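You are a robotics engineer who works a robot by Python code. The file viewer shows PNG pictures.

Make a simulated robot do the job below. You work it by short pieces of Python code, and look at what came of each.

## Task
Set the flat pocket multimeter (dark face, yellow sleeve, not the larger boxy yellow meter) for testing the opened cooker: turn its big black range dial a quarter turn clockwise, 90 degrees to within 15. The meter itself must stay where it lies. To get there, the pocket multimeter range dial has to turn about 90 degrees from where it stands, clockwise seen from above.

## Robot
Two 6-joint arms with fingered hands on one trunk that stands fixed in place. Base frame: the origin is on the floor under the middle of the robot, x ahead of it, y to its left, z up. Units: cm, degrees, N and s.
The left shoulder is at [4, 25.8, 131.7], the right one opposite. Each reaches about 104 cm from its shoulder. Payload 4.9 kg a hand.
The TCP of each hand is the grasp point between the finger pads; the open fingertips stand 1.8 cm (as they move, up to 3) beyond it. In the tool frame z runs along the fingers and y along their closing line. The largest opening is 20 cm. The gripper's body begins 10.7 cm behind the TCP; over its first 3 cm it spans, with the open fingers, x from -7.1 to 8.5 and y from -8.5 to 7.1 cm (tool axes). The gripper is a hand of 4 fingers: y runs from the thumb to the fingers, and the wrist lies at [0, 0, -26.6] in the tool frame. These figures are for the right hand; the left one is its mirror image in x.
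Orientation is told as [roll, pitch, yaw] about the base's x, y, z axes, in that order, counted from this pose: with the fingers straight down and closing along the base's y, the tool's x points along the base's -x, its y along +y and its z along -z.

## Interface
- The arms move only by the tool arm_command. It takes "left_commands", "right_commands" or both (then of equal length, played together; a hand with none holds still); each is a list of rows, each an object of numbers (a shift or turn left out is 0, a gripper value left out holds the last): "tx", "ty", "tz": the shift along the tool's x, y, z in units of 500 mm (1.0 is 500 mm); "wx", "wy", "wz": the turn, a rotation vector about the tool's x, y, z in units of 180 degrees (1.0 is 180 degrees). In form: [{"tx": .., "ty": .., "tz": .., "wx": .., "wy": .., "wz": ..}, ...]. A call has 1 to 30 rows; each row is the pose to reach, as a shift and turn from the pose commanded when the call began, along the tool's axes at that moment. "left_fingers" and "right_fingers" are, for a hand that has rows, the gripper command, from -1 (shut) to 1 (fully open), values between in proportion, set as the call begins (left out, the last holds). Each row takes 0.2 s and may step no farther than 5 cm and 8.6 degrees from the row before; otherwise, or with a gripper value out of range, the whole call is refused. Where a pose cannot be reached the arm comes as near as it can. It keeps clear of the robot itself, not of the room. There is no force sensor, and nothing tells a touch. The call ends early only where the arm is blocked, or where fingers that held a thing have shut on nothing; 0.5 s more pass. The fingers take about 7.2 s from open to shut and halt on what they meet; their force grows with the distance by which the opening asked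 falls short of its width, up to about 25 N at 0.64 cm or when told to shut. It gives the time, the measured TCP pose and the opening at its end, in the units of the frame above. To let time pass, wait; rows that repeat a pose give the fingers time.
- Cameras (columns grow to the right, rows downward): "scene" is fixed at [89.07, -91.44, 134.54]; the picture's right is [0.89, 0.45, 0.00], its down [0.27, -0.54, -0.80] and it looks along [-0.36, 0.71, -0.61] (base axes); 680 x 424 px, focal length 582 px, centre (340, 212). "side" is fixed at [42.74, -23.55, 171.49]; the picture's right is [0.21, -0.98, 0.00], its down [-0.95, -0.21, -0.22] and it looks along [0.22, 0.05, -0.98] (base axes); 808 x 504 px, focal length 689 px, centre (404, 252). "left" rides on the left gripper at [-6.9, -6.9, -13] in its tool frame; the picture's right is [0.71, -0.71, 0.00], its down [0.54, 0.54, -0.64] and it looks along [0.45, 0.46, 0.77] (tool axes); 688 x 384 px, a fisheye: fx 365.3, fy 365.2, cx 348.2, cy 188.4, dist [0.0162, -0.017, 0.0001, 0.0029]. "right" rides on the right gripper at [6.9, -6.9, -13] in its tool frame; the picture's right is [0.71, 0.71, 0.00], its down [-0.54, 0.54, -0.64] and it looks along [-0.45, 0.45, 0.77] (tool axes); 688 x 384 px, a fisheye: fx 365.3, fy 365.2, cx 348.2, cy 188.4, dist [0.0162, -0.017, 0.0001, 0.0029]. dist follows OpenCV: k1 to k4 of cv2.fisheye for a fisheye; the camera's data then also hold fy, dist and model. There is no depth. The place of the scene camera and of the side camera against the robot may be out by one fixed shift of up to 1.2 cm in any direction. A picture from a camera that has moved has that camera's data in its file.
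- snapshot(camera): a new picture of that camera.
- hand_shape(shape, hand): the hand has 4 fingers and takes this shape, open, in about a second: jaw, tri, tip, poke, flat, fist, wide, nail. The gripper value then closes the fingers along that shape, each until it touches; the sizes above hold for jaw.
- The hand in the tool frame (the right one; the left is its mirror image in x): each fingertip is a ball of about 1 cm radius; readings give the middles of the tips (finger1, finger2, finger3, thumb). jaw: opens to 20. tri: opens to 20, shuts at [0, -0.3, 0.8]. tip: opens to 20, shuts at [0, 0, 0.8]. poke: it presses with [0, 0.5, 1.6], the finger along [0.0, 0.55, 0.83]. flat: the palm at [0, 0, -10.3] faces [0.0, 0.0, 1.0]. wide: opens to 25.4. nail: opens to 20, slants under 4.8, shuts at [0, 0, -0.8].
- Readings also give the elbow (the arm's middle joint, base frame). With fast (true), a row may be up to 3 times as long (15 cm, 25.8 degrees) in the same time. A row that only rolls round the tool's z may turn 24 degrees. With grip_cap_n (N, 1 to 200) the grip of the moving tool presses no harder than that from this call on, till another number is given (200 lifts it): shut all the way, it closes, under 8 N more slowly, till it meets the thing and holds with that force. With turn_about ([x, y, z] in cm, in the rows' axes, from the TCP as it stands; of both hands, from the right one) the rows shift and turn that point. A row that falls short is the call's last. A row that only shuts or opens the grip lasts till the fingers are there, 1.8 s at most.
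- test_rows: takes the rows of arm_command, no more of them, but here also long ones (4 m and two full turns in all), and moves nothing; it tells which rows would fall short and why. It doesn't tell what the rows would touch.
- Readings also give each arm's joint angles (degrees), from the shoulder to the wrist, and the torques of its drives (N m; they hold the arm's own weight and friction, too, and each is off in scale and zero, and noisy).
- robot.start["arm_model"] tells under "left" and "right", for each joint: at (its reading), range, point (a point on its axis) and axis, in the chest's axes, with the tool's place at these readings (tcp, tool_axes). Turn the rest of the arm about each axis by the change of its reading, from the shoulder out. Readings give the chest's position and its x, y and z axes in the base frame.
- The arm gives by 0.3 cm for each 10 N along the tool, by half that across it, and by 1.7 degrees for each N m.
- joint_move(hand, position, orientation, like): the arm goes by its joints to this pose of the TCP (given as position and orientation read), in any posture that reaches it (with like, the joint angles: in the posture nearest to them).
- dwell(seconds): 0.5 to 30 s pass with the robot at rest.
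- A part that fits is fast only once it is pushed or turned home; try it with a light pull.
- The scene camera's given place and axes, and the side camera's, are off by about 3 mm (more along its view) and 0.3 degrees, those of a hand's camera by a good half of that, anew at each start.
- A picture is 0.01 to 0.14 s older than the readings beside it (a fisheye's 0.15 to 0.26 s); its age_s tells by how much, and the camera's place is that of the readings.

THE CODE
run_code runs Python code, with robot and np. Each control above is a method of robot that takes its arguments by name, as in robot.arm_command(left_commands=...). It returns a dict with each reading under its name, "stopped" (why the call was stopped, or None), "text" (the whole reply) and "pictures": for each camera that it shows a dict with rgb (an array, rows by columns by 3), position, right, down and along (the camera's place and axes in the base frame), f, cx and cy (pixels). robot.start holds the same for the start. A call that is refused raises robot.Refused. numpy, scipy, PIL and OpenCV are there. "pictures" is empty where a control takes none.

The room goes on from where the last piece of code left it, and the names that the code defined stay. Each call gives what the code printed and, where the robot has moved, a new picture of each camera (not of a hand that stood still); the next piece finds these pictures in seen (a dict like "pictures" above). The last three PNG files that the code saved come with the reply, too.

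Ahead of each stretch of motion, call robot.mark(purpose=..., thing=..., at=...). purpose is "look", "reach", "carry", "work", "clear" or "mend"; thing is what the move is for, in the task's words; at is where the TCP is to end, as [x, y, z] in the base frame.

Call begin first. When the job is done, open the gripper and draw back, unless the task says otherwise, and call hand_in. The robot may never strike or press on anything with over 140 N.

Request:
begin()

```text
The code runs in /workdir/runs/start0.
time: 0.0
left_position: [73.64, 25.9, 89.32]
left_orientation: [0.1, 0.0, 0.0]
left_gripper_width: 19.99
left_shape: jaw
left_fingertips: [[-11.01, 0.02, 0.74], [-0.01, 11.02, 0.78], [11.02, -0.03, 0.8], [-0.02, -11.05, 0.8]]
left_joint angles: [48.7, 0.0, 0.0, 55.2, 47.5, -130.8, 137.5]
left_joint torques: [29.51, -1.77, 0.46, 8.82, -0.09, 0.18, 0.12]
left_elbow: [34.01, 25.85, 109.48]
right_position: [48.15, -54.84, 101.13]
right_orientation: [-0.1, 0.0, -27.6]
right_gripper_width: 19.99
right_shape: jaw
right_fingertips: [[10.9, 0.04, 0.84], [-0.04, 10.9, 0.81], [-10.93, 0.05, 0.74], [-0.03, -11.04, 0.79]]
right_joint angles: [10.4, 67.9, 0.0, 103.3, 119.6, -132.8, -0.8]
right_joint torques: [14.52, 24.43, -3.82, 2.15, -0.38, -0.24, 0.09]
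right_elbow: [9.59, -60.17, 118.44]
chest position: [-0.11, -0.17, 131.71]
chest axes: [[1.0, 0.0, 0.0], [0.0, 1.0, 0.0], [0.0, 0.0, 1.0]]
at 0 s; pictures: scene, right, left, side
```

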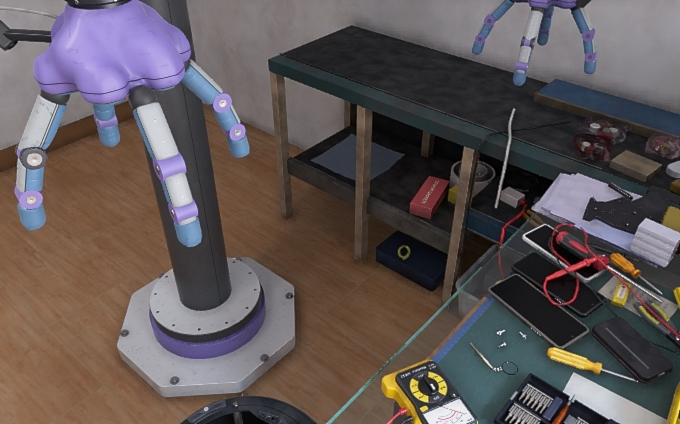

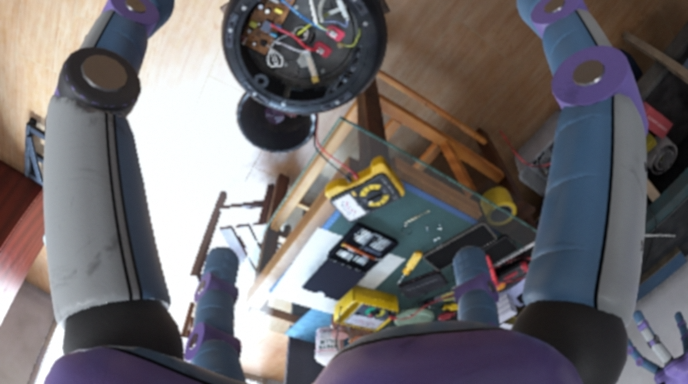

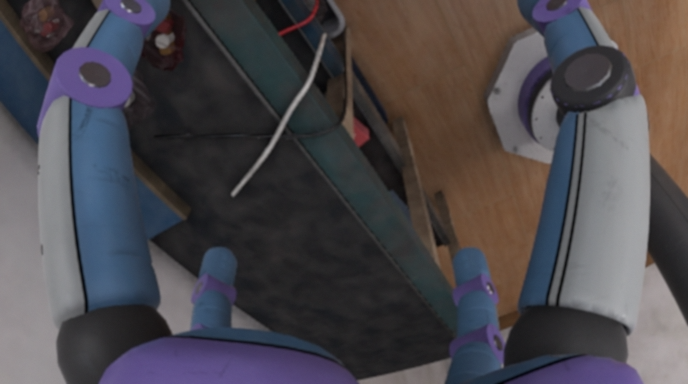

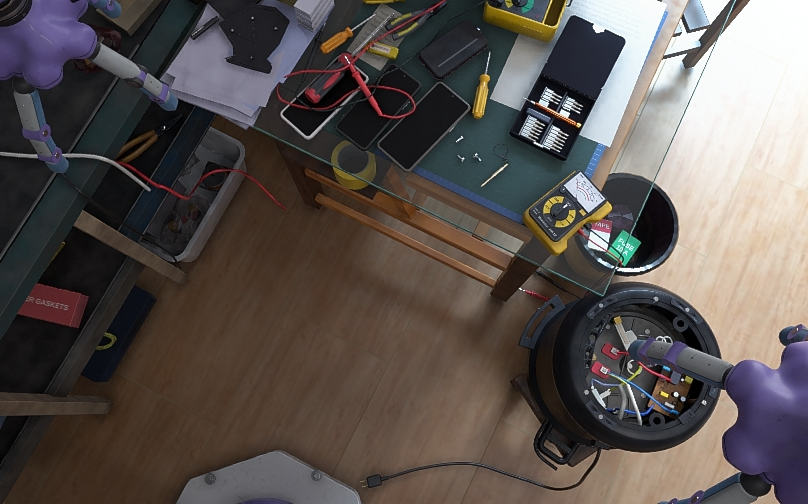

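```python
from PIL import Image
import cv2
S=robot.start
print(S.keys())
P=S['pictures']
for k,v in P.items():
    print(k,{a:(b if a!='rgb' else b.shape) for a,b in v.items()})
def crop(p,box,s,name):
    im=Image.fromarray(p['rgb']).crop(box); im=im.resize((im.width*s,im.height*s),Image.BICUBIC); im.save(name)
crop(P['side'],(510,155,630,275),8,'a.png')
crop(P['scene'],(370,344,490,424),8,'b.png')
crop(P['right'],(310,140,430,240),8,'c.png')
print(S['arm_model'])
```

```text
dict_keys(['stopped', 'text', 'time', 'left_position', 'left_orientation', 'left_gripper_width', 'left_shape', 'left_fingertips', 'left_joint angles', 'left_joint torques', 'left_elbow', 'right_position', 'right_orientation', 'right_gripper_width', 'right_shape', 'right_fingertips', 'right_joint angles', 'right_joint torques', 'right_elbow', 'chest position', 'chest axes', 'pictures', 'arm_model'])
scene {'position': array([ 89.07, -91.44, 134.54]), 'right': array([0.8933, 0.4494, 0.    ]), 'down': array([ 0.2721, -0.541 , -0.7958]), 'along': array([-0.3576,  0.7109, -0.6056]), 'f': 582.5, 'cx': 340.0, 'cy': 212.0, 'age_s': 0.044, 'rgb': (424, 680, 3)}
right {'position': array([ 38.83, -57.87, 114.15]), 'right': array([-2.998e-01,  9.540e-01, -5.000e-04]), 'down': array([0.7305, 0.2299, 0.643 ]), 'along': array([ 0.6136,  0.1925, -0.7659]), 'f': 365.3, 'cx': 348.2, 'cy': 188.4, 'fy': 365.2, 'dist': array([ 0.0162, -0.017 ,  0.0001,  0.0029]), 'model': 'fisheye', 'age_s': 0.189, 'rgb': (384, 688, 3)}
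left {'position': array([ 80.46,  18.88, 102.25]), 'right': array([-0.7081, -0.7061, -0.0024]), 'down': array([-0.542 ,  0.5415,  0.6427]), 'along': array([-0.4525,  0.4563, -0.7662]), 'f': 365.3, 'cx': 348.2, 'cy': 188.4, 'fy': 365.2, 'dist': array([ 0.0162, -0.017 ,  0.0001,  0.0029]), 'model': 'fisheye', 'age_s': 0.232, 'rgb': (384, 688, 3)}
side {'position': array([ 42.74, -23.55, 171.49]), 'right': array([ 0.2117, -0.9773,  0.    ]), 'down': array([-0.953 , -0.2064, -0.2216]), 'along': array([ 0.2166,  0.0469, -0.9751]), 'f': 689.4, 'cx': 404.0, 'cy': 252.0, 'age_s': 0.026, 'rgb': (504, 808, 3)}
{'left': {'at': [48.72, -0.01, 0.0, 55.2, 47.5, -130.81, 137.51], 'range': [[-66.0, 170.0], [-23.0, 147.0], [0.0, 0.0], [2.0, 144.0], [-164.0, 164.0], [-164.0, 164.0], [-172.0, 172.0]], 'point': [[4.0, 18.17, 0.0], [4.0, 25.81, 0.0], [12.41, 25.81, -7.39], [34.2, 25.8, -22.16], [47.35, 25.8, -22.27], [73.61, 25.8, -15.77], [73.61, 25.8, -21.27]], 'axis': [[0.0, -1.0, 0.0], [0.6597, 0.0, 0.7515], [0.0, 0.0, 0.0], [-0.0001, -1.0, 0.0001], [-0.9706, 0.0001, -0.2405], [-0.6391, -0.5849, 0.4994], [-0.0006, -0.0007, 1.0]], 'slides': [False, False, False, False, False, False, False], 'tcp': [73.63, 25.82, -42.34], 'tool_axes': [[-1.0, 0.0004, -0.0006], [0.0004, 1.0, 0.0007], [0.0006, 0.0007, -1.0]]}, 'right': {'at': [10.35, 67.91, 0.0, 103.26, 119.6, -132.82, -0.8], 'range': [[-66.0, 170.0], [-23.0, 147.0], [0.0, 0.0], [2.0, 144.0], [-164.0, 164.0], [-164.0, 164.0], [-172.0, 172.0]], 'point': [[4.0, -18.17, 0.0], [4.0, -25.81, 0.0], [4.76, -36.18, -4.14], [9.74, -60.39, -13.22], [22.69, -60.64, -10.96], [48.18, -54.89, -3.93], [48.18, -54.89, -9.43]], 'axis': [[0.0, -1.0, 0.0], [-0.9837, 0.0, -0.1797], [0.0, 0.0, 0.0], [-0.1665, -0.3761, 0.9115], [0.942, 0.2125, 0.2597], [0.7618, -0.4119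, -0.5001], [0.0002, 0.0001, -1.0]], 'slides': [False, False, False, False, False, False, False], 'tcp': [48.18, -54.89, -30.5], 'tool_axes': [[-0.8862, 0.4634, -0.0001], [0.4634, 0.8862, 0.0002], [0.0002, 0.0001, -1.0]]}}
at 0 s; pictures: a.png, b.png, c.png
```

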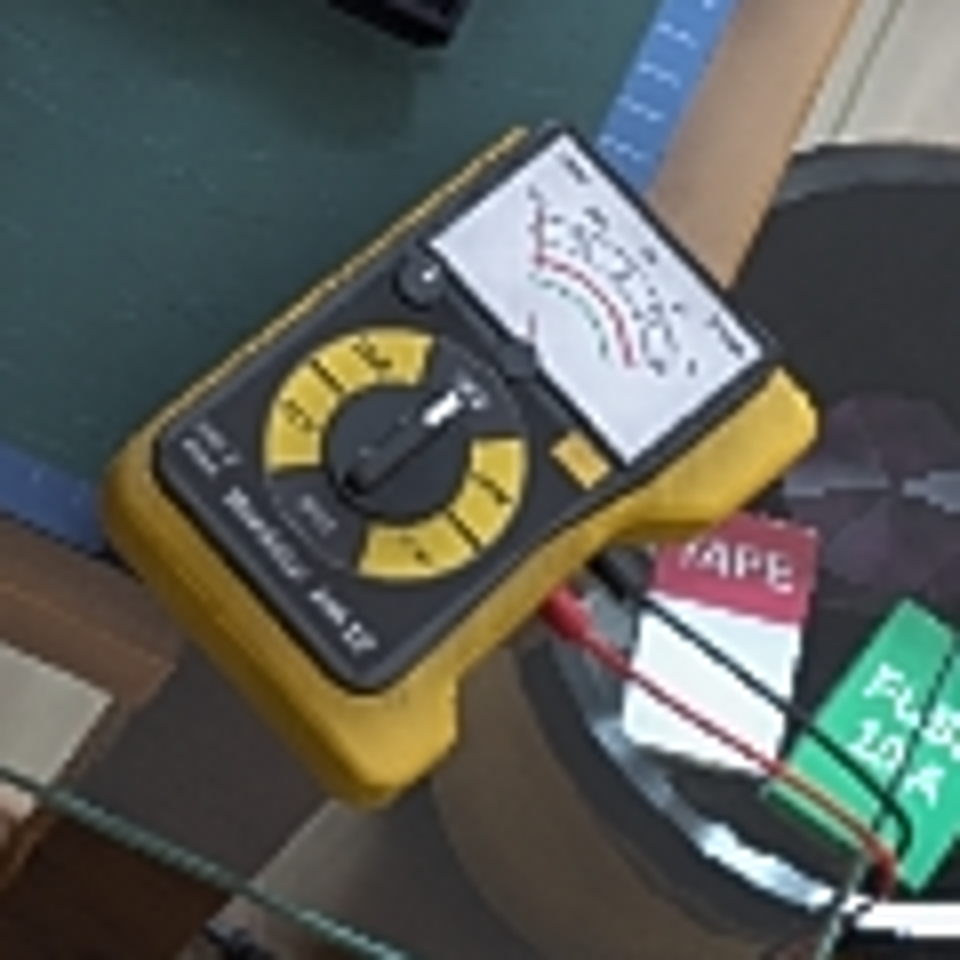

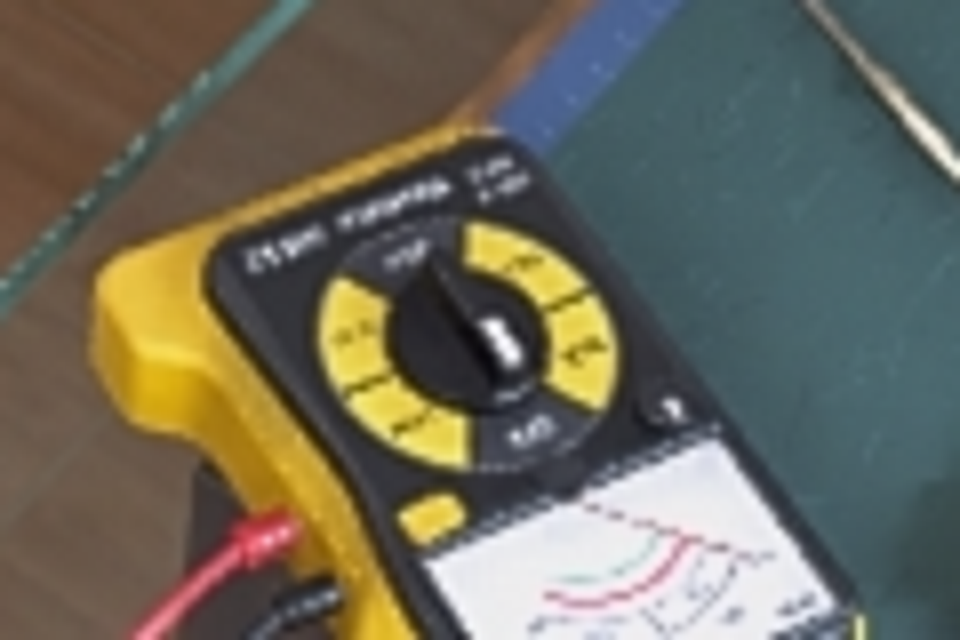

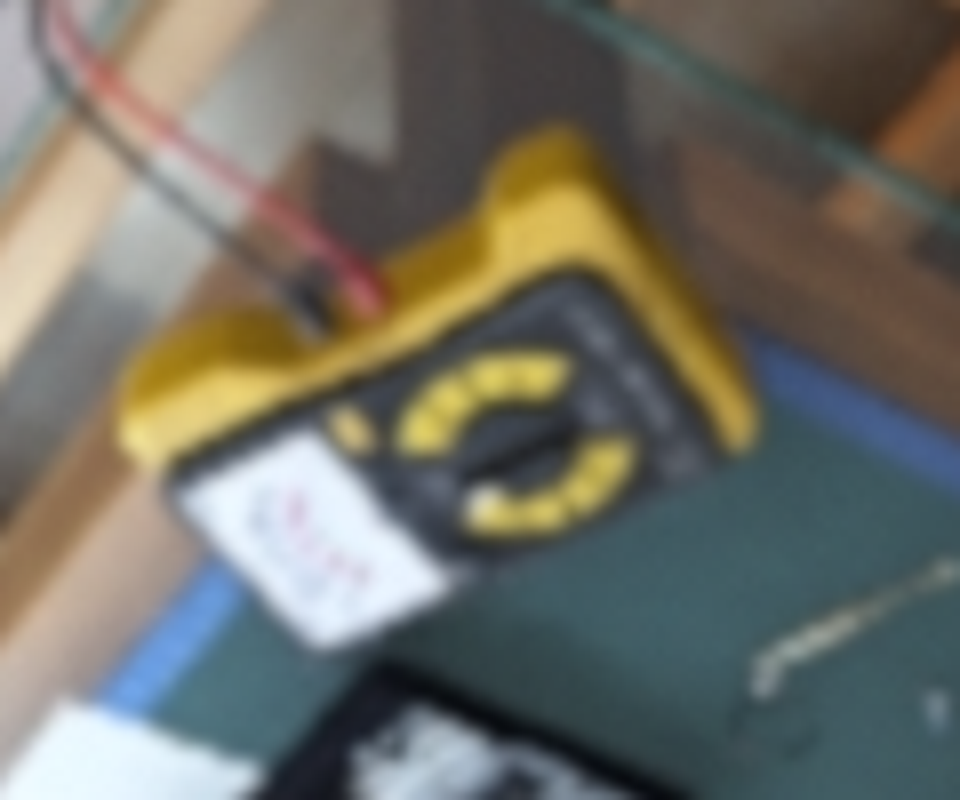

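```python
def ray(p,u,v):
    if p.get('model')=='fisheye':
        K=np.array([[p['f'],0,p['cx']],[0,p['fy'],p['cy']],[0,0,1]])
        x,y=cv2.fisheye.undistortPoints(np.array([[[u,v]]],float),K,np.array(p['dist'],float))[0,0]
    else:
        x=(u-p['cx'])/p['f'];y=(v-p['cy'])/p['f']
    d=x*np.array(p['right'])+y*np.array(p['down'])+np.array(p['along'])
    return np.array(p['position']),d/np.linalg.norm(d)
def proj(p,X):
    d=np.array(X,float)-np.array(p['position'])
    c=np.array([d@p['right'],d@p['down'],d@p['along']])
    if p.get('model')=='fisheye':
        r=np.hypot(c[0],c[1]);th=np.arctan2(r,c[2]);k=p['dist']
        td=th*(1+k[0]*th**2+k[1]*th**4+k[2]*th**6+k[3]*th**8)
        return np.array([p['cx']+p['f']*td*c[0]/r,p['cy']+p['fy']*td*c[1]/r])
    return np.array([p['cx']+p['f']*c[0]/c[2],p['cy']+p['f']*c[1]/c[2]])
def tri(rs):
    A=np.zeros((3,3));b=np.zeros(3)
    for o,d in rs:
        M=np.eye(3)-np.outer(d,d);A+=M;b+=M@o
    X=np.linalg.solve(A,b)
    return X,[np.linalg.norm(np.cross(X-o,d)) for o,d in rs]
def onz(p,u,v,z):
    o,d=ray(p,u,v);return o+d*(z-o[2])/d[2]
np.set_printoptions(precision=2,suppress=True)
names=['Lot','Lit','Lib','Lob','Rot','Rit','Rib','Rob','white','button','dispBL','dispBR']
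sd=np.array([(437,337),(415,385),(325,463),(270,472),(527,437),(474,440),(372,523),(357,573),(443,408),(580,460),(430,243),(630,462)])/8+[510,155]
sc=np.array([(603,411),(545,376),(465,266),(470,222),(470,468),(468,417),(388,298),(340,277),(501,343),(433,518),(718,438),(426,563)])/8+[370,344]
rt=np.array([(465,528),(490,497),(590,445),(637,443),(398,450),(445,445),(552,392),(572,360),(485,500),(350,430),(452,580),(308,430)])/8+[310,140]
for n,a,b,c in zip(names,sd,sc,rt):
    ra,rb,rc=ray(P['side'],*a),ray(P['scene'],*b),ray(P['right'],*c)
    X,e=tri([ra,rb]);X3,e3=tri([ra,rb,rc])
    print(n,X,np.array(e),X3,np.array(e3))
```

```text
Lot [ 80.3  -41.67  66.09] [0.07 0.07] [ 80.25 -41.47  66.07] [0.2  0.19 0.33]
Lit [ 79.2  -41.42  66.07] [0.09 0.09] [ 79.16 -41.24  66.09] [0.18 0.21 0.3 ]
Lib [ 77.2  -39.93  66.15] [0.1 0.1] [ 77.13 -39.7   66.09] [0.25 0.2  0.36]
Lob [ 76.89 -38.89  65.98] [0.05 0.05] [ 76.82 -38.69  65.97] [0.21 0.19 0.35]
Rot [ 78.64 -43.76  66.07] [0.06 0.06] [ 78.59 -43.58  66.  ] [0.2  0.14 0.29]
Rit [ 78.31 -42.77  66.05] [0.12 0.12] [ 78.25 -42.59  65.93] [0.24 0.16 0.28]
Rib [ 76.21 -41.07  66.02] [0.11 0.11] [ 76.14 -40.88  65.91] [0.25 0.15 0.29]
Rob [ 75.23 -40.95  65.86] [0.06 0.06] [ 75.17 -40.77  65.82] [0.19 0.15 0.29]
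white [ 78.48 -41.87  67.11] [0.11 0.11] [ 78.43 -41.68  67.11] [0.19 0.22 0.31]
button [ 78.41 -44.89  65.97] [0.08 0.08] [ 78.37 -44.72  65.93] [0.17 0.16 0.26]
dispBL [ 82.23 -41.24  66.01] [0.08 0.08] [ 82.17 -41.05  65.85] [0.25 0.11 0.29]
dispBR [ 78.59 -45.83  66.06] [0.04 0.04] [ 78.55 -45.65  66.03] [0.18 0.15 0.29]
at 0 s; pictures: none, as the robot has not moved
```

```python
from scipy.spatial.transform import Rotation as Rot, Slerp
from scipy.optimize import least_squares
R0=np.diag([-1.,1,-1])
def o2R(o): return Rot.from_euler('xyz',o,degrees=True).as_matrix()@R0
def R2o(R): return Rot.from_matrix(R@R0).as_euler('xyz',degrees=True)
def rv(ax,deg): ax=np.array(ax,float); return Rot.from_rotvec(ax/np.linalg.norm(ax)*np.radians(deg)).as_matrix()
def row(p0,Ra,p,R):
    t=Ra.T@(np.array(p)-p0)/50; w=Rot.from_matrix(Ra.T@R).as_rotvec()/np.pi
    return dict(zip(['tx','ty','tz','wx','wy','wz'],map(float,list(t)+list(w))))
def lean(az,t,yaw):
    # wrist leans toward azimuth az by t degrees
    a=np.radians(az); return rv([-np.sin(a),np.cos(a),0],t)@o2R([0,0,yaw])
AM=S['arm_model']['right']; CH=np.array([0,0,131.7])
def fk(q):
    R=np.eye(3);t=np.zeros(3);pts=[]
    for i in range(7):
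        pts.append(R@np.array(AM['point'][i])+t+CH)
        if i==2: continue
        Ri=rv(AM['axis'][i],q[i]-AM['at'][i]);pi=np.array(AM['point'][i])
        t=t+R@(pi-Ri@pi);R=R@Ri
    return R@np.array(AM['tcp'])+t+CH, R@np.array(AM['tool_axes']).T, pts
def ik(p,R,q0):
    idx=[0,1,3,4,5,6]
    def f(x):
        q=np.zeros(7);q[idx]=x;pp,RR,_=fk(q)
        return np.r_[pp-p,Rot.from_matrix(R.T@RR).as_rotvec()*30]
    rg=np.array(AM['range'])[idx]
    s=least_squares(f,np.array(q0)[idx],bounds=(rg[:,0],rg[:,1]))
    q=np.zeros(7);q[idx]=s.x;return q,np.linalg.norm(s.fun)
p0=np.array(S['right_position']);Ra=o2R(S['right_orientation'])
print(Ra.T, fk(AM['at'])[:2])
for t in [0,10,15,18,20,23,26]:
    R=lean(168,t,-38); p=np.array([77.7,-41.2,67.4])-0.8*R[:,2]
    r=robot.test_rows(right_commands=[row(p0,Ra,p,R)])
    print(t,np.linalg.norm(p-26.6*R[:,2]-[4,-25.8,131.7]),ik(p,R,AM['at']),r['text'])
crop(P['side'],(480,160,760,480),3,'a.png')
crop(P['right'],(200,0,440,240),4,'b.png')
crop(P['scene'],(0,0,280,260),4,'c.png')
```

```text
[[-0.89  0.46  0.  ]
 [ 0.46  0.89 -0.  ]
 [-0.   -0.   -1.  ]] (array([ 48.18, -54.89, 101.2 ]), array([[-0.89,  0.46,  0.  ],
       [ 0.46,  0.89,  0.  ],
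       [-0.  ,  0.  , -1.  ]]))
0 83.84783837404515 (array([ 57.35,  10.53,   0.  ,   9.72,  26.27, -72.72, -42.99]), np.float64(5.128514655422702)) right hand would fall short: row 1 (row 1: the arm is stretched; short by 8.0 cm and 2.0 degrees; no clear posture reaches the last pose from here)
right fingertips at the last pose, as now bent (base frame): [[69.2, -34.5, 67.5], [84.5, -32.6, 67.5], [86.4, -47.9, 67.5], [71.0, -49.9, 67.5]]
10 79.79677836929858 (array([ 56.05,  10.4 ,   0.  ,   9.72,  23.31, -63.47, -45.9 ]), np.float64(2.0009865358049326)) right hand would fall short: row 1 (row 1: the arm is stretched; short by 3.1 cm and 1.0 degrees; no clear posture reaches the last pose from here)
right fingertips at the last pose, as now bent (base frame): [[69.3, -34.5, 65.8], [84.4, -32.6, 68.4], [86.2, -47.9, 69.2], [71.1, -49.9, 66.6]]
15 77.9913264230988 (array([ 55.23,  10.31,   0.  ,   9.72,  21.77, -58.4 , -47.4 ]), np.float64(0.5269084829985585)) right hand would fall short: row 1 (row 1: the arm is stretched; short by 0.7 cm and 0.0 degrees; no clear posture reaches the last pose from here)
right fingertips at the last pose, as now bent (base frame): [[69.5, -34.5, 65.0], [84.3, -32.6, 68.8], [86.0, -47.8, 70.0], [71.2, -49.9, 66.2]]
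18 76.99302662695884 (array([ 48.68,  10.39,   0.  ,  20.99,  23.07, -61.17, -45.5 ]), np.float64(2.0728437332944773e-10)) every row is in reach
right fingertips at the last pose, as now bent (base frame): [[69.7, -34.6, 64.5], [84.2, -32.6, 69.0], [85.9, -47.8, 70.5], [71.2, -49.9, 66.0]]
20 76.36621382285446 (array([ 44.37,  10.48,   0.  ,  28.16,  23.6 , -62.25, -44.37]), np.float64(4.182332968219039e-14)) every row is in reach
right fingertips at the last pose, as now bent (base frame): [[69.8, -34.6, 64.2], [84.2, -32.5, 69.2], [85.8, -47.8, 70.9], [71.3, -49.9, 65.8]]
23 75.48794350980417 (array([ 39.91,  10.57,   0.  ,  35.02,  23.43, -61.54, -43.66]), np.float64(3.0277931236675546e-11)) every row is in reach
right fingertips at the last pose, as now bent (base frame): [[69.9, -34.6, 63.7], [84.1, -32.5, 69.4], [85.6, -47.8, 71.3], [71.4, -49.9, 65.6]]
26 74.68848419971911 (array([ 36.41,  10.63,   0.  ,  39.95,  22.71, -59.68, -43.4 ]), np.float64(1.6833465800681937e-12)) every row is in reach
right fingertips at the last pose, as now bent (base frame): [[70.2, -34.7, 63.2], [84.0, -32.5, 69.6], [85.4, -47.7, 71.8], [71.5, -50.0, 65.4]]
at 0 s; pictures: scene, side, a.png, b.png, c.png
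```

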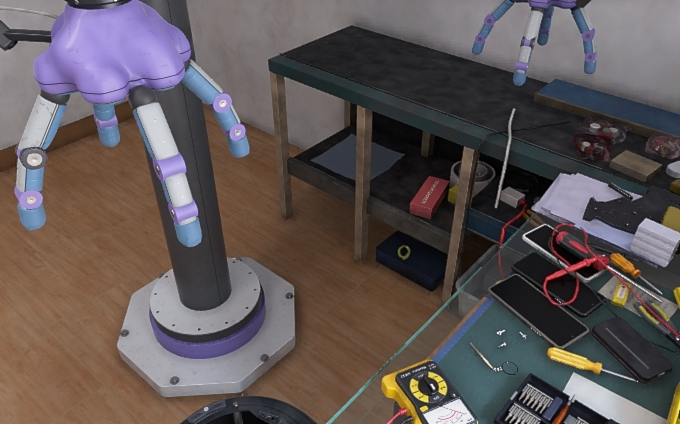

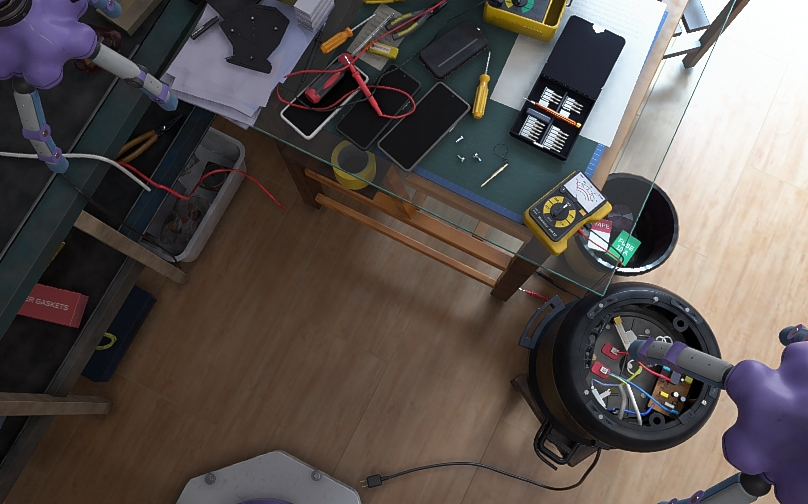

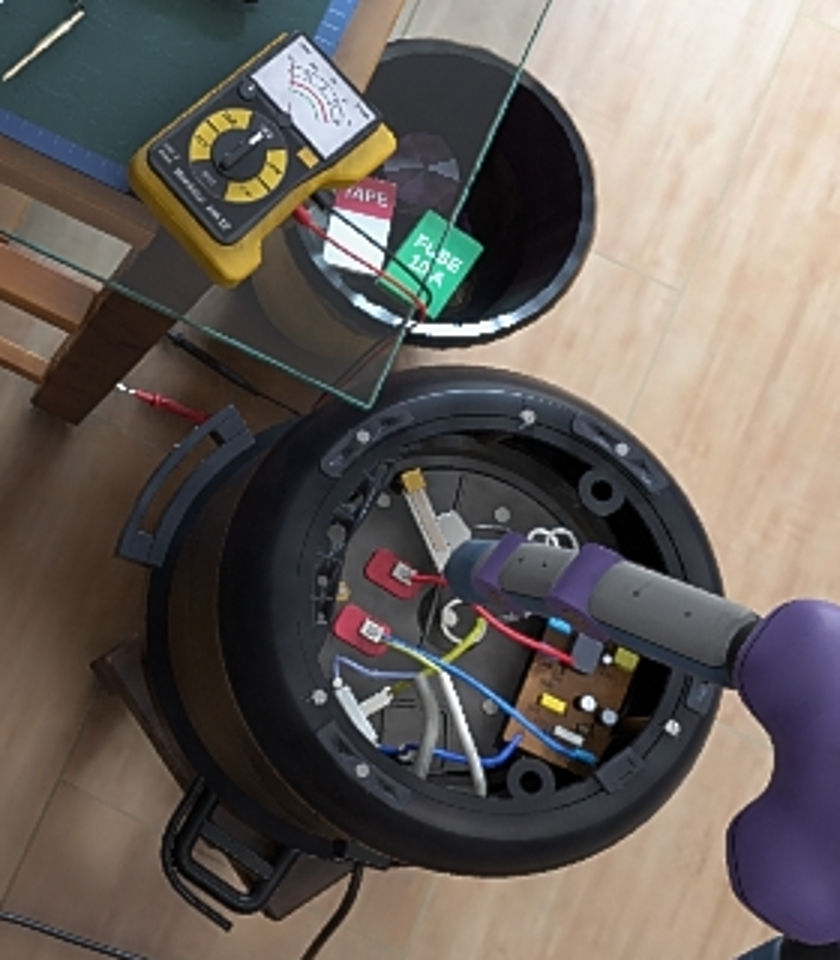

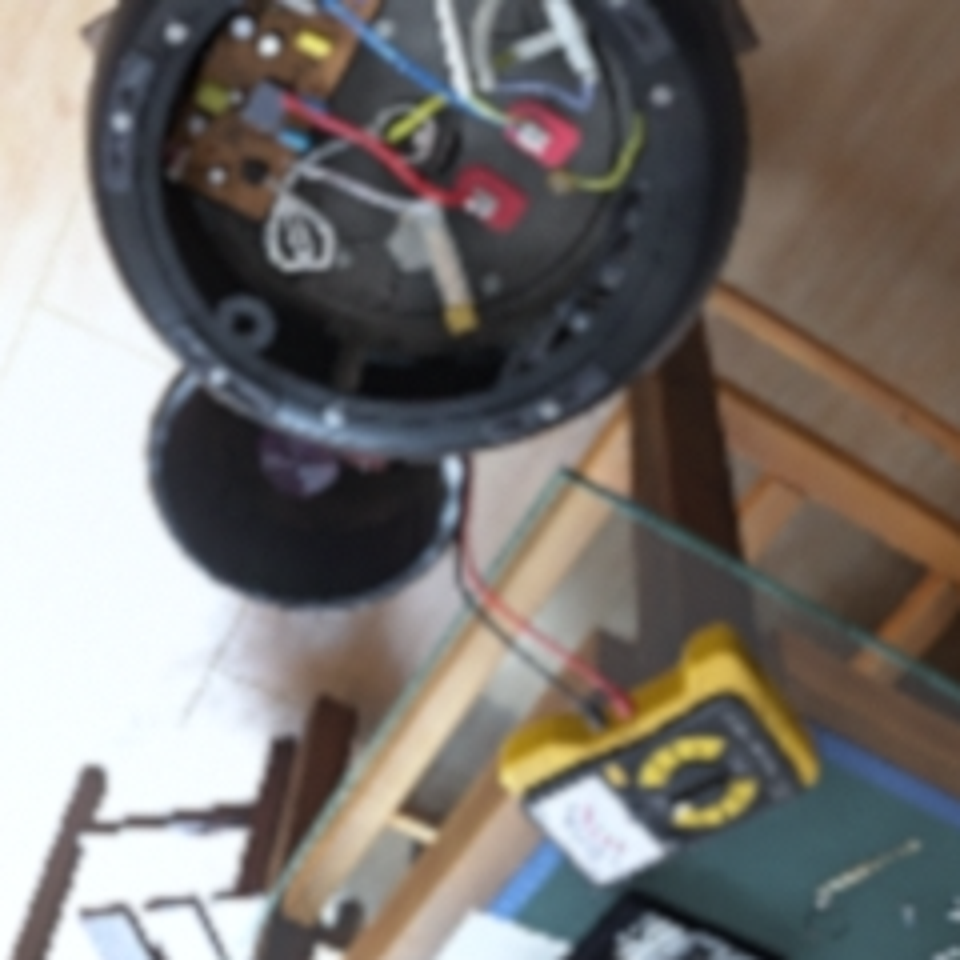

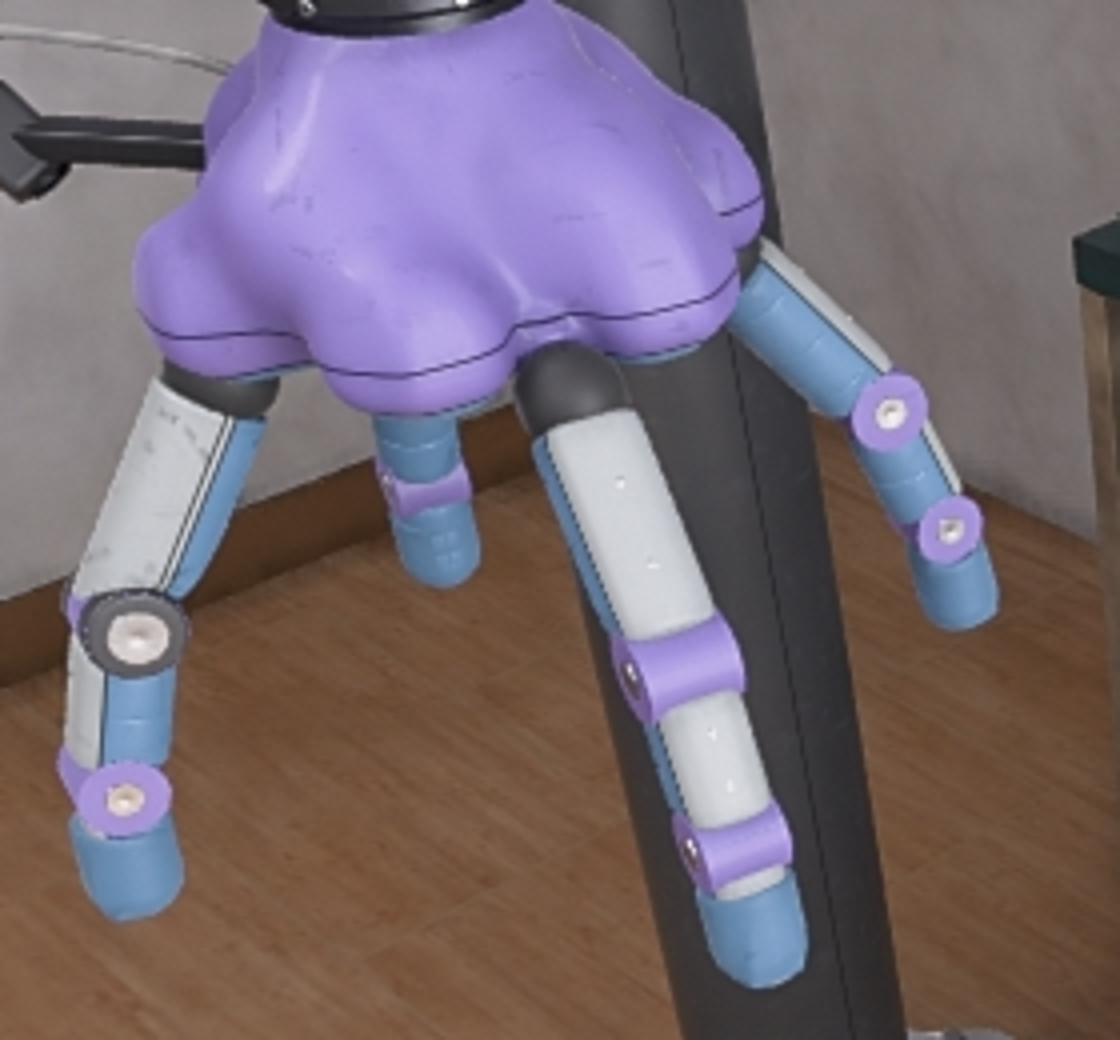

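```python
for n,a,b in [('screw',(363,437),(549,410)),('screw',(528,416),(333,416)),('screw',(320,697),(661,95)),('screw',(673,727),(121,122)),('glass',(369,408),(564,470))]:
    print(n,*tri([ray(P['side'],*(np.array(a)/3+[480,160])),ray(P['right'],*(np.array(b)/4+[200,0]))]))
from PIL import ImageDraw
def tips(r,h='right'):
    return np.array(r[h+'_position'])+np.array(r[h+'_fingertips'])@o2R(r[h+'_orientation']).T
tiles=[]
for cam in ['scene','side','right']:
    for h in ['right','left']:
        for X in tips(S,h):
            u=proj(P[cam],X);H,W=P[cam]['rgb'].shape[:2]
            if 0<u[0]<W and 0<u[1]<H:
                x0,y0=int(u[0])-25,int(u[1])-25
                im=Image.fromarray(P[cam]['rgb']).crop((x0,y0,x0+50,y0+50)).resize((300,300),Image.BICUBIC)
                d=ImageDraw.Draw(im);r=P[cam]['f']/np.linalg.norm(X-P[cam]['position'])*6*1.1;c=(u-[x0,y0])*6
                d.ellipse([c[0]-r,c[1]-r,c[0]+r,c[1]+r],outline='red');d.text((2,2),cam+' '+h+str(X),fill='yellow')
                tiles.append(im)
M=Image.new('RGB',(1500,300*((len(tiles)+4)//5)))
for i,t in enumerate(tiles): M.paste(t,(300*(i%5),300*(i//5)))
M.save('a.png')
```

```text
screw [ 65.54 -51.5   59.51] [np.float64(0.12206781085261682), np.float64(0.12206781085262021)]
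screw [ 68.64 -60.19  59.13] [np.float64(0.20004872211148714), np.float64(0.20004872211150906)]
screw [ 51.31 -51.36  59.72] [np.float64(0.05718744875138057), np.float64(0.05718744875137537)]
screw [ 53.77 -67.67  68.19] [np.float64(1.464923113436706), np.float64(1.4649231134366962)]
glass [ 66.34 -50.64  62.98] [np.float64(0.23224721505591442), np.float64(0.2322472150559128)]
at 0 s; pictures: a.png
```

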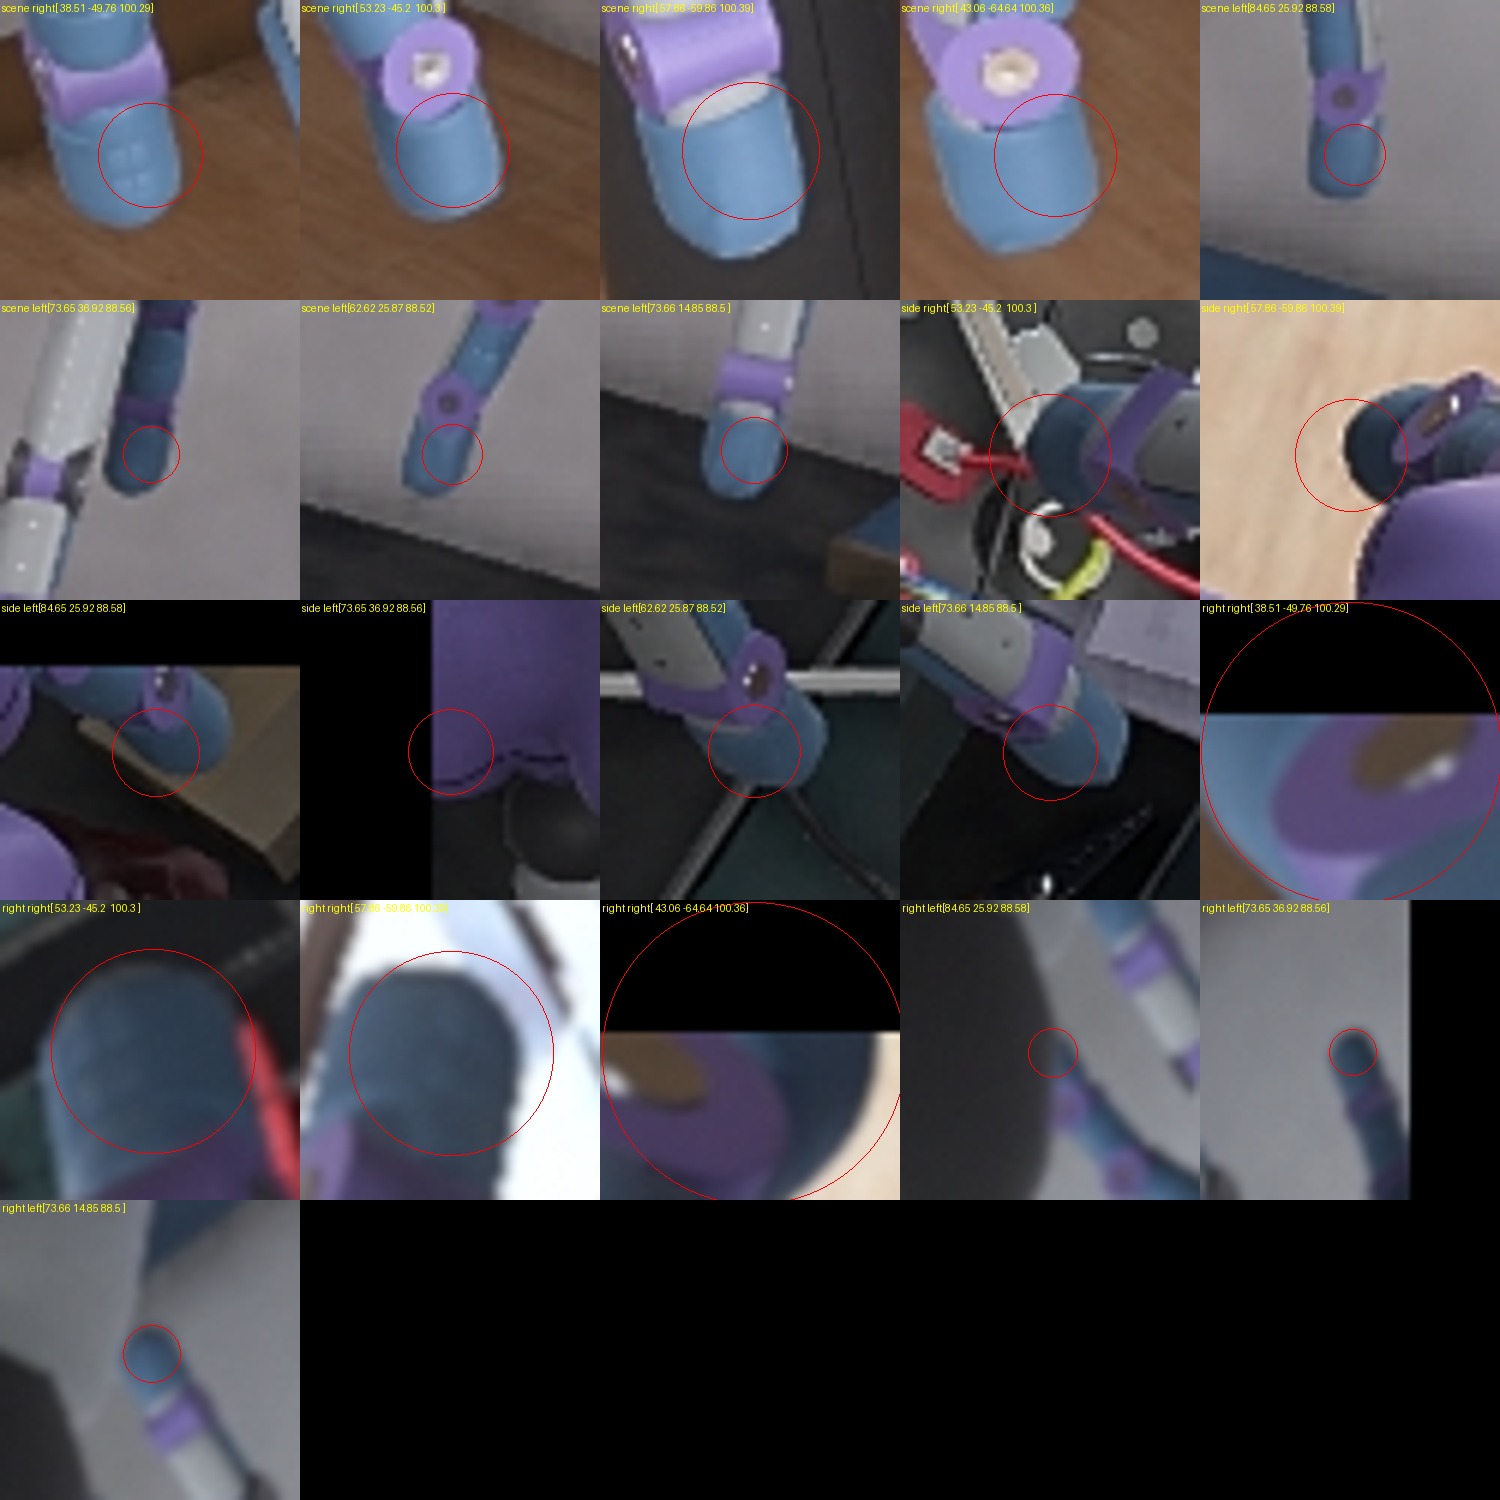

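```python
robot.mark(purpose="reach",thing="pocket multimeter range dial",at=[76.0,-41.2,68.3])
r=robot.hand_shape(shape='poke',hand='right')
print(r['text'])
```

```text
time: 1.6
left_position: [73.64, 25.9, 89.32]
left_orientation: [0.1, 0.0, 0.0]
left_gripper_width: 19.99
left_shape: jaw
left_fingertips: [[-11.01, 0.02, 0.74], [-0.01, 11.02, 0.78], [11.02, -0.03, 0.8], [-0.02, -11.05, 0.8]]
left_joint angles: [48.7, 0.0, 0.0, 55.2, 47.5, -130.8, 137.5]
left_joint torques: [30.08, -1.99, 0.01, 10.69, -0.21, 0.31, 0.07]
left_elbow: [34.01, 25.85, 109.48]
right_position: [48.15, -54.85, 101.14]
right_orientation: [-0.1, 0.0, -27.6]
right_gripper_width: 0.01
right_shape: poke
right_fingertips: [[3.28, 0.01, -3.62], [-0.02, 2.99, -3.58], [-3.26, 0.01, -3.6], [0.02, 0.39, 0.58]]
right_joint angles: [10.3, 67.9, 0.0, 103.3, 119.6, -132.8, -0.8]
right_joint torques: [15.19, 24.0, -4.75, 2.52, -0.44, -0.12, 0.08]
right_elbow: [9.59, -60.17, 118.44]
chest position: [-0.11, -0.17, 131.71]
chest axes: [[1.0, 0.0, 0.0], [0.0, 1.0, 0.0], [0.0, 0.0, 1.0]]
at 2 s; pictures: scene, right, side
```

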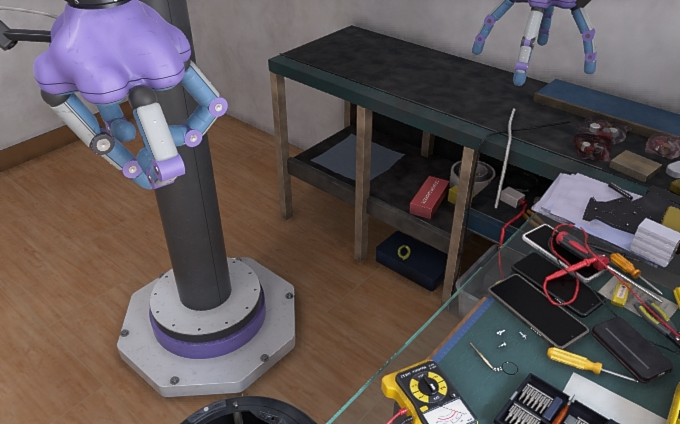

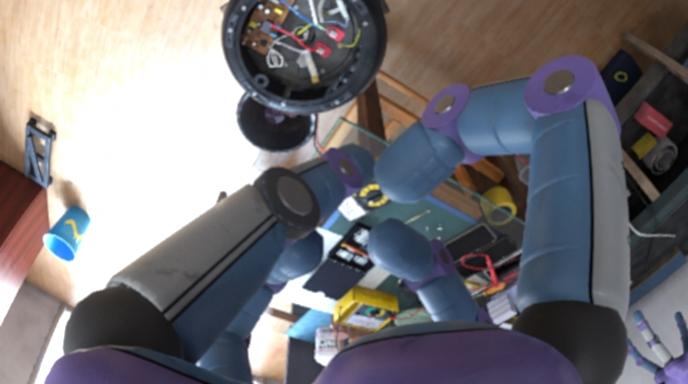

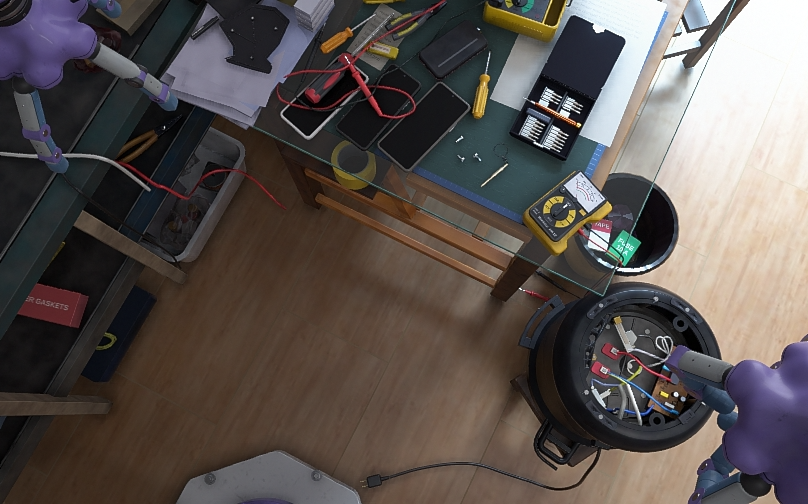

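```python
crop(seen['scene'],(70,100,220,210),7,'a.png')
crop(seen['right'],(260,110,440,260),6,'b.png')
last=r
TIP=np.array([0.0,0.4,0.6])
SH=np.array([4,-25.8,131.7])
C=np.array([77.75,-40.7,66.2]); BAR=-38.5
def ballpos(C,bar,s=0.9,d=1.25,h=1.45):
    a=np.radians(bar);u=np.array([np.cos(a),np.sin(a),0]);n=np.array([-np.sin(a),np.cos(a),0])
    return C-s*u-d*n+[0,0,h]
def strokeR(th,beta,tm,yawm):
    ax=rv([-np.sin(np.radians(168)),np.cos(np.radians(168)),0],beta)@np.array([0,0,1.])
    return rv(ax,-(th-45))@lean(168,tm,yawm)
for beta,tm in [(0,35),(5,28),(8,24),(10,22),(14,20),(18,18)]:
    print(beta,tm);q=np.array([44,10,0,28,23,-62,-44.])
    for th in [0,22,45,68,90,100]:
        R=strokeR(th,beta,tm,-80);p=ballpos(C,BAR-th)-R@TIP
        q,e=ik(p,R,q)
        print('  ',th,p,R2o(R),round(np.linalg.norm(p-26.6*R[:,2]-SH),1),q,round(e,2),'down in tool',-R[2])
```

```text
0 35
   0 [ 75.81 -41.6   67.93] [ 32.99 -12.41 -38.69] 76.3 [ 39.01  19.04   0.    28.57  66.43 -60.23 -74.14] 0.0 down in tool [ 0.21 -0.53  0.82]
   22 [ 75.61 -40.8   67.93] [ 32.99 -12.41 -60.69] 72.7 [ 26.98  15.84   0.    49.56  45.53 -53.64 -37.57] 0.0 down in tool [ 0.21 -0.53  0.82]
   45 [ 75.74 -39.96  67.93] [ 32.99 -12.41 -83.69] 71.5 [ 24.93  10.04   0.    54.65  18.25 -52.82   0.45] 0.0 down in tool [ 0.21 -0.53  0.82]
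   68 [ 76.19 -39.23  67.93] [  32.99  -12.41 -106.69] 73.1 [ 30.12   4.05   0.    47.83  -4.42 -58.27  36.6 ] 0.0 down in tool [ 0.21 -0.53  0.82]
   90 [ 76.85 -38.76  67.93] [  32.99  -12.41 -128.69] 77.0 [ 46.13   0.13   0.    20.97 -20.52 -61.54  70.8 ] 0.0 down in tool [ 0.21 -0.53  0.82]
   100 [ 77.2  -38.63  67.93] [  32.99  -12.41 -138.69] 79.3 [ 52.74  -0.62   0.     9.72 -23.68 -62.57  84.1 ] 1.57 down in tool [ 0.21 -0.53  0.82]
5 28
   0 [ 75.83 -41.55  68.03] [ 23.62 -12.96 -37.  ] 75.9 [ 39.58  16.74   0.    32.07  51.78 -63.57 -62.82] 0.0 down in tool [ 0.22 -0.39  0.89]
   22 [ 75.65 -40.78  68.01] [ 25.19 -11.83 -59.25] 73.6 [ 31.64  14.19   0.    45.81  38.79 -61.23 -31.23] 0.0 down in tool [ 0.21 -0.42  0.89]
   45 [ 75.78 -39.97  68.01] [ 26.24 -10.13 -82.37] 72.8 [ 30.15  10.14   0.    49.33  22.14 -60.98   1.05] 0.0 down in tool [ 0.18 -0.44  0.88]
   68 [ 76.22 -39.27  68.  ] [  26.53   -8.16 -105.33] 73.9 [ 34.03   5.96   0.    44.13   7.27 -63.51  32.43] 0.0 down in tool [ 0.14 -0.44  0.89]
   90 [ 76.86 -38.81  68.01] [  26.06   -6.31 -127.19] 76.5 [ 44.6    2.98   0.    26.86  -4.01 -64.41  61.33] 0.0 down in tool [ 0.11 -0.44  0.89]
   100 [ 77.2  -38.69  68.02] [  25.62   -5.56 -137.1 ] 78.1 [ 54.16   2.2    0.     9.72 -10.07 -60.12  74.53] 0.57 down in tool [ 0.1  -0.43  0.9 ]
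8 24
   0 [ 75.85 -41.51  68.08] [ 18.19 -13.23 -36.33] 75.9 [ 40.78  15.11   0.    32.13  43.79 -65.46 -57.31] 0.0 down in tool [ 0.23 -0.3   0.92]
   22 [ 75.67 -40.77  68.06] [ 20.73 -11.47 -58.66] 74.3 [ 34.88  13.11   0.    42.32  35.09 -64.83 -28.31] 0.0 down in tool [ 0.2  -0.35  0.92]
   45 [ 75.8  -39.97  68.05] [ 22.43  -8.76 -81.74] 73.7 [ 33.75  10.13   0.    44.9   23.83 -64.78   1.25] 0.0 down in tool [ 0.15 -0.38  0.91]
   68 [ 76.23 -39.29  68.04] [  22.92   -5.62 -104.58] 74.6 [ 36.87   7.07   0.    40.61  13.28 -65.89  30.1 ] 0.0 down in tool [ 0.1  -0.39  0.92]
   90 [ 76.86 -38.85  68.05] [  22.21   -2.66 -126.32] 76.5 [ 44.99   4.78   0.    27.38   4.74 -65.37  56.52] 0.0 down in tool [ 0.05 -0.38  0.92]
   100 [ 77.19 -38.73  68.06] [  21.53   -1.45 -136.2 ] 77.6 [ 54.74   4.07   0.     9.72  -1.34 -59.12  68.06] 0.17 down in tool [ 0.03 -0.37  0.93]
10 22
   0 [ 75.86 -41.49  68.11] [ 15.22 -13.62 -36.08] 75.9 [ 41.36  14.13   0.    32.1   39.35 -66.31 -54.36] 0.0 down in tool [ 0.24 -0.26  0.94]
   22 [ 75.69 -40.76  68.08] [ 18.4  -11.43 -58.44] 74.6 [ 36.67  12.47   0.    40.18  32.91 -66.33 -26.85] 0.0 down in tool [ 0.2  -0.31  0.93]
   45 [ 75.82 -39.98  68.07] [ 20.54  -8.07 -81.46] 74.3 [ 35.79  10.1    0.    42.18  24.49 -66.36   1.26] 0.0 down in tool [ 0.14 -0.35  0.93]
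   68 [ 76.24 -39.31  68.06] [  21.17   -4.15 -104.19] 74.9 [ 38.44   7.68   0.    38.45  16.36 -66.81  28.71] 0.0 down in tool [ 0.07 -0.36  0.93]
   90 [ 76.86 -38.87  68.07] [  20.32   -0.45 -125.83] 76.4 [ 45.11   5.82   0.    27.6    9.51 -65.73  53.82] 0.0 down in tool [ 0.01 -0.35  0.94]
   100 [ 77.19 -38.76  68.08] [  19.48    1.07 -135.68] 77.3 [ 52.57   5.2    0.    14.25   5.03 -61.    64.42] 0.0 down in tool [-0.02 -0.33  0.94]
14 20
   0 [ 75.86 -41.45  68.14] [ 11.21 -15.09 -35.97] 75.7 [ 41.13  12.65   0.    33.43  32.8  -67.14 -49.92] 0.0 down in tool [ 0.26 -0.19  0.95]
   22 [ 75.7  -40.74  68.11] [ 15.66 -12.04 -58.37] 75.0 [ 38.45  11.55   0.    38.02  29.47 -67.61 -24.74] 0.0 down in tool [ 0.21 -0.26  0.94]
   45 [ 75.83 -39.98  68.09] [ 18.65  -7.36 -81.21] 74.9 [ 38.03  10.07   0.    39.01  25.01 -67.66   1.17] 0.0 down in tool [ 0.13 -0.32  0.94]
   68 [ 76.25 -39.33  68.08] [  19.57   -1.91 -103.62] 75.3 [ 39.89   8.57   0.    36.31  20.47 -67.39  26.52] 0.0 down in tool [ 0.03 -0.33  0.94]
   90 [ 76.85 -38.91  68.09] [  18.44    3.26 -124.99] 76.2 [ 44.07   7.4    0.    29.58  16.47 -66.1   49.88] 0.0 down in tool [-0.06 -0.32  0.95]
   100 [ 77.17 -38.8   68.1 ] [  17.31    5.4  -134.78] 76.7 [ 47.19   7.     0.    24.27  14.61 -64.5   60.  ] 0.0 down in tool [-0.09 -0.3   0.95]
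18 18
   0 [ 75.86 -41.41  68.17] [  7.24 -16.53 -36.05] 75.7 [ 41.39  11.09   0.    33.66  26.22 -67.79 -45.56] 0.0 down in tool [ 0.28 -0.12  0.95]
   22 [ 75.72 -40.71  68.13] [ 12.94 -12.62 -58.44] 75.5 [ 40.5   10.61   0.    35.25  25.99 -68.58 -22.62] 0.0 down in tool [ 0.22 -0.22  0.95]
   45 [ 75.85 -39.98  68.11] [ 16.77  -6.65 -80.98] 75.5 [ 40.57  10.02   0.    35.24  25.34 -68.59   0.94] 0.0 down in tool [ 0.12 -0.29  0.95]
   68 [ 76.26 -39.36  68.1 ] [  18.      0.31 -102.95] 75.7 [ 41.65   9.43   0.    33.52  24.4  -67.74  24.03] 0.0 down in tool [-0.01 -0.31  0.95]
   90 [ 76.84 -38.95  68.11] [  16.65    6.93 -123.98] 76.1 [ 43.64   8.98   0.    30.2   23.29 -66.08  45.59] 0.0 down in tool [-0.12 -0.28  0.95]
   100 [ 77.15 -38.85  68.12] [  15.24    9.69 -133.7 ] 76.4 [ 44.87   8.82   0.    28.09  22.72 -64.99  55.2 ] 0.0 down in tool [-0.17 -0.26  0.95]
at 2 s; pictures: a.png, b.png
```

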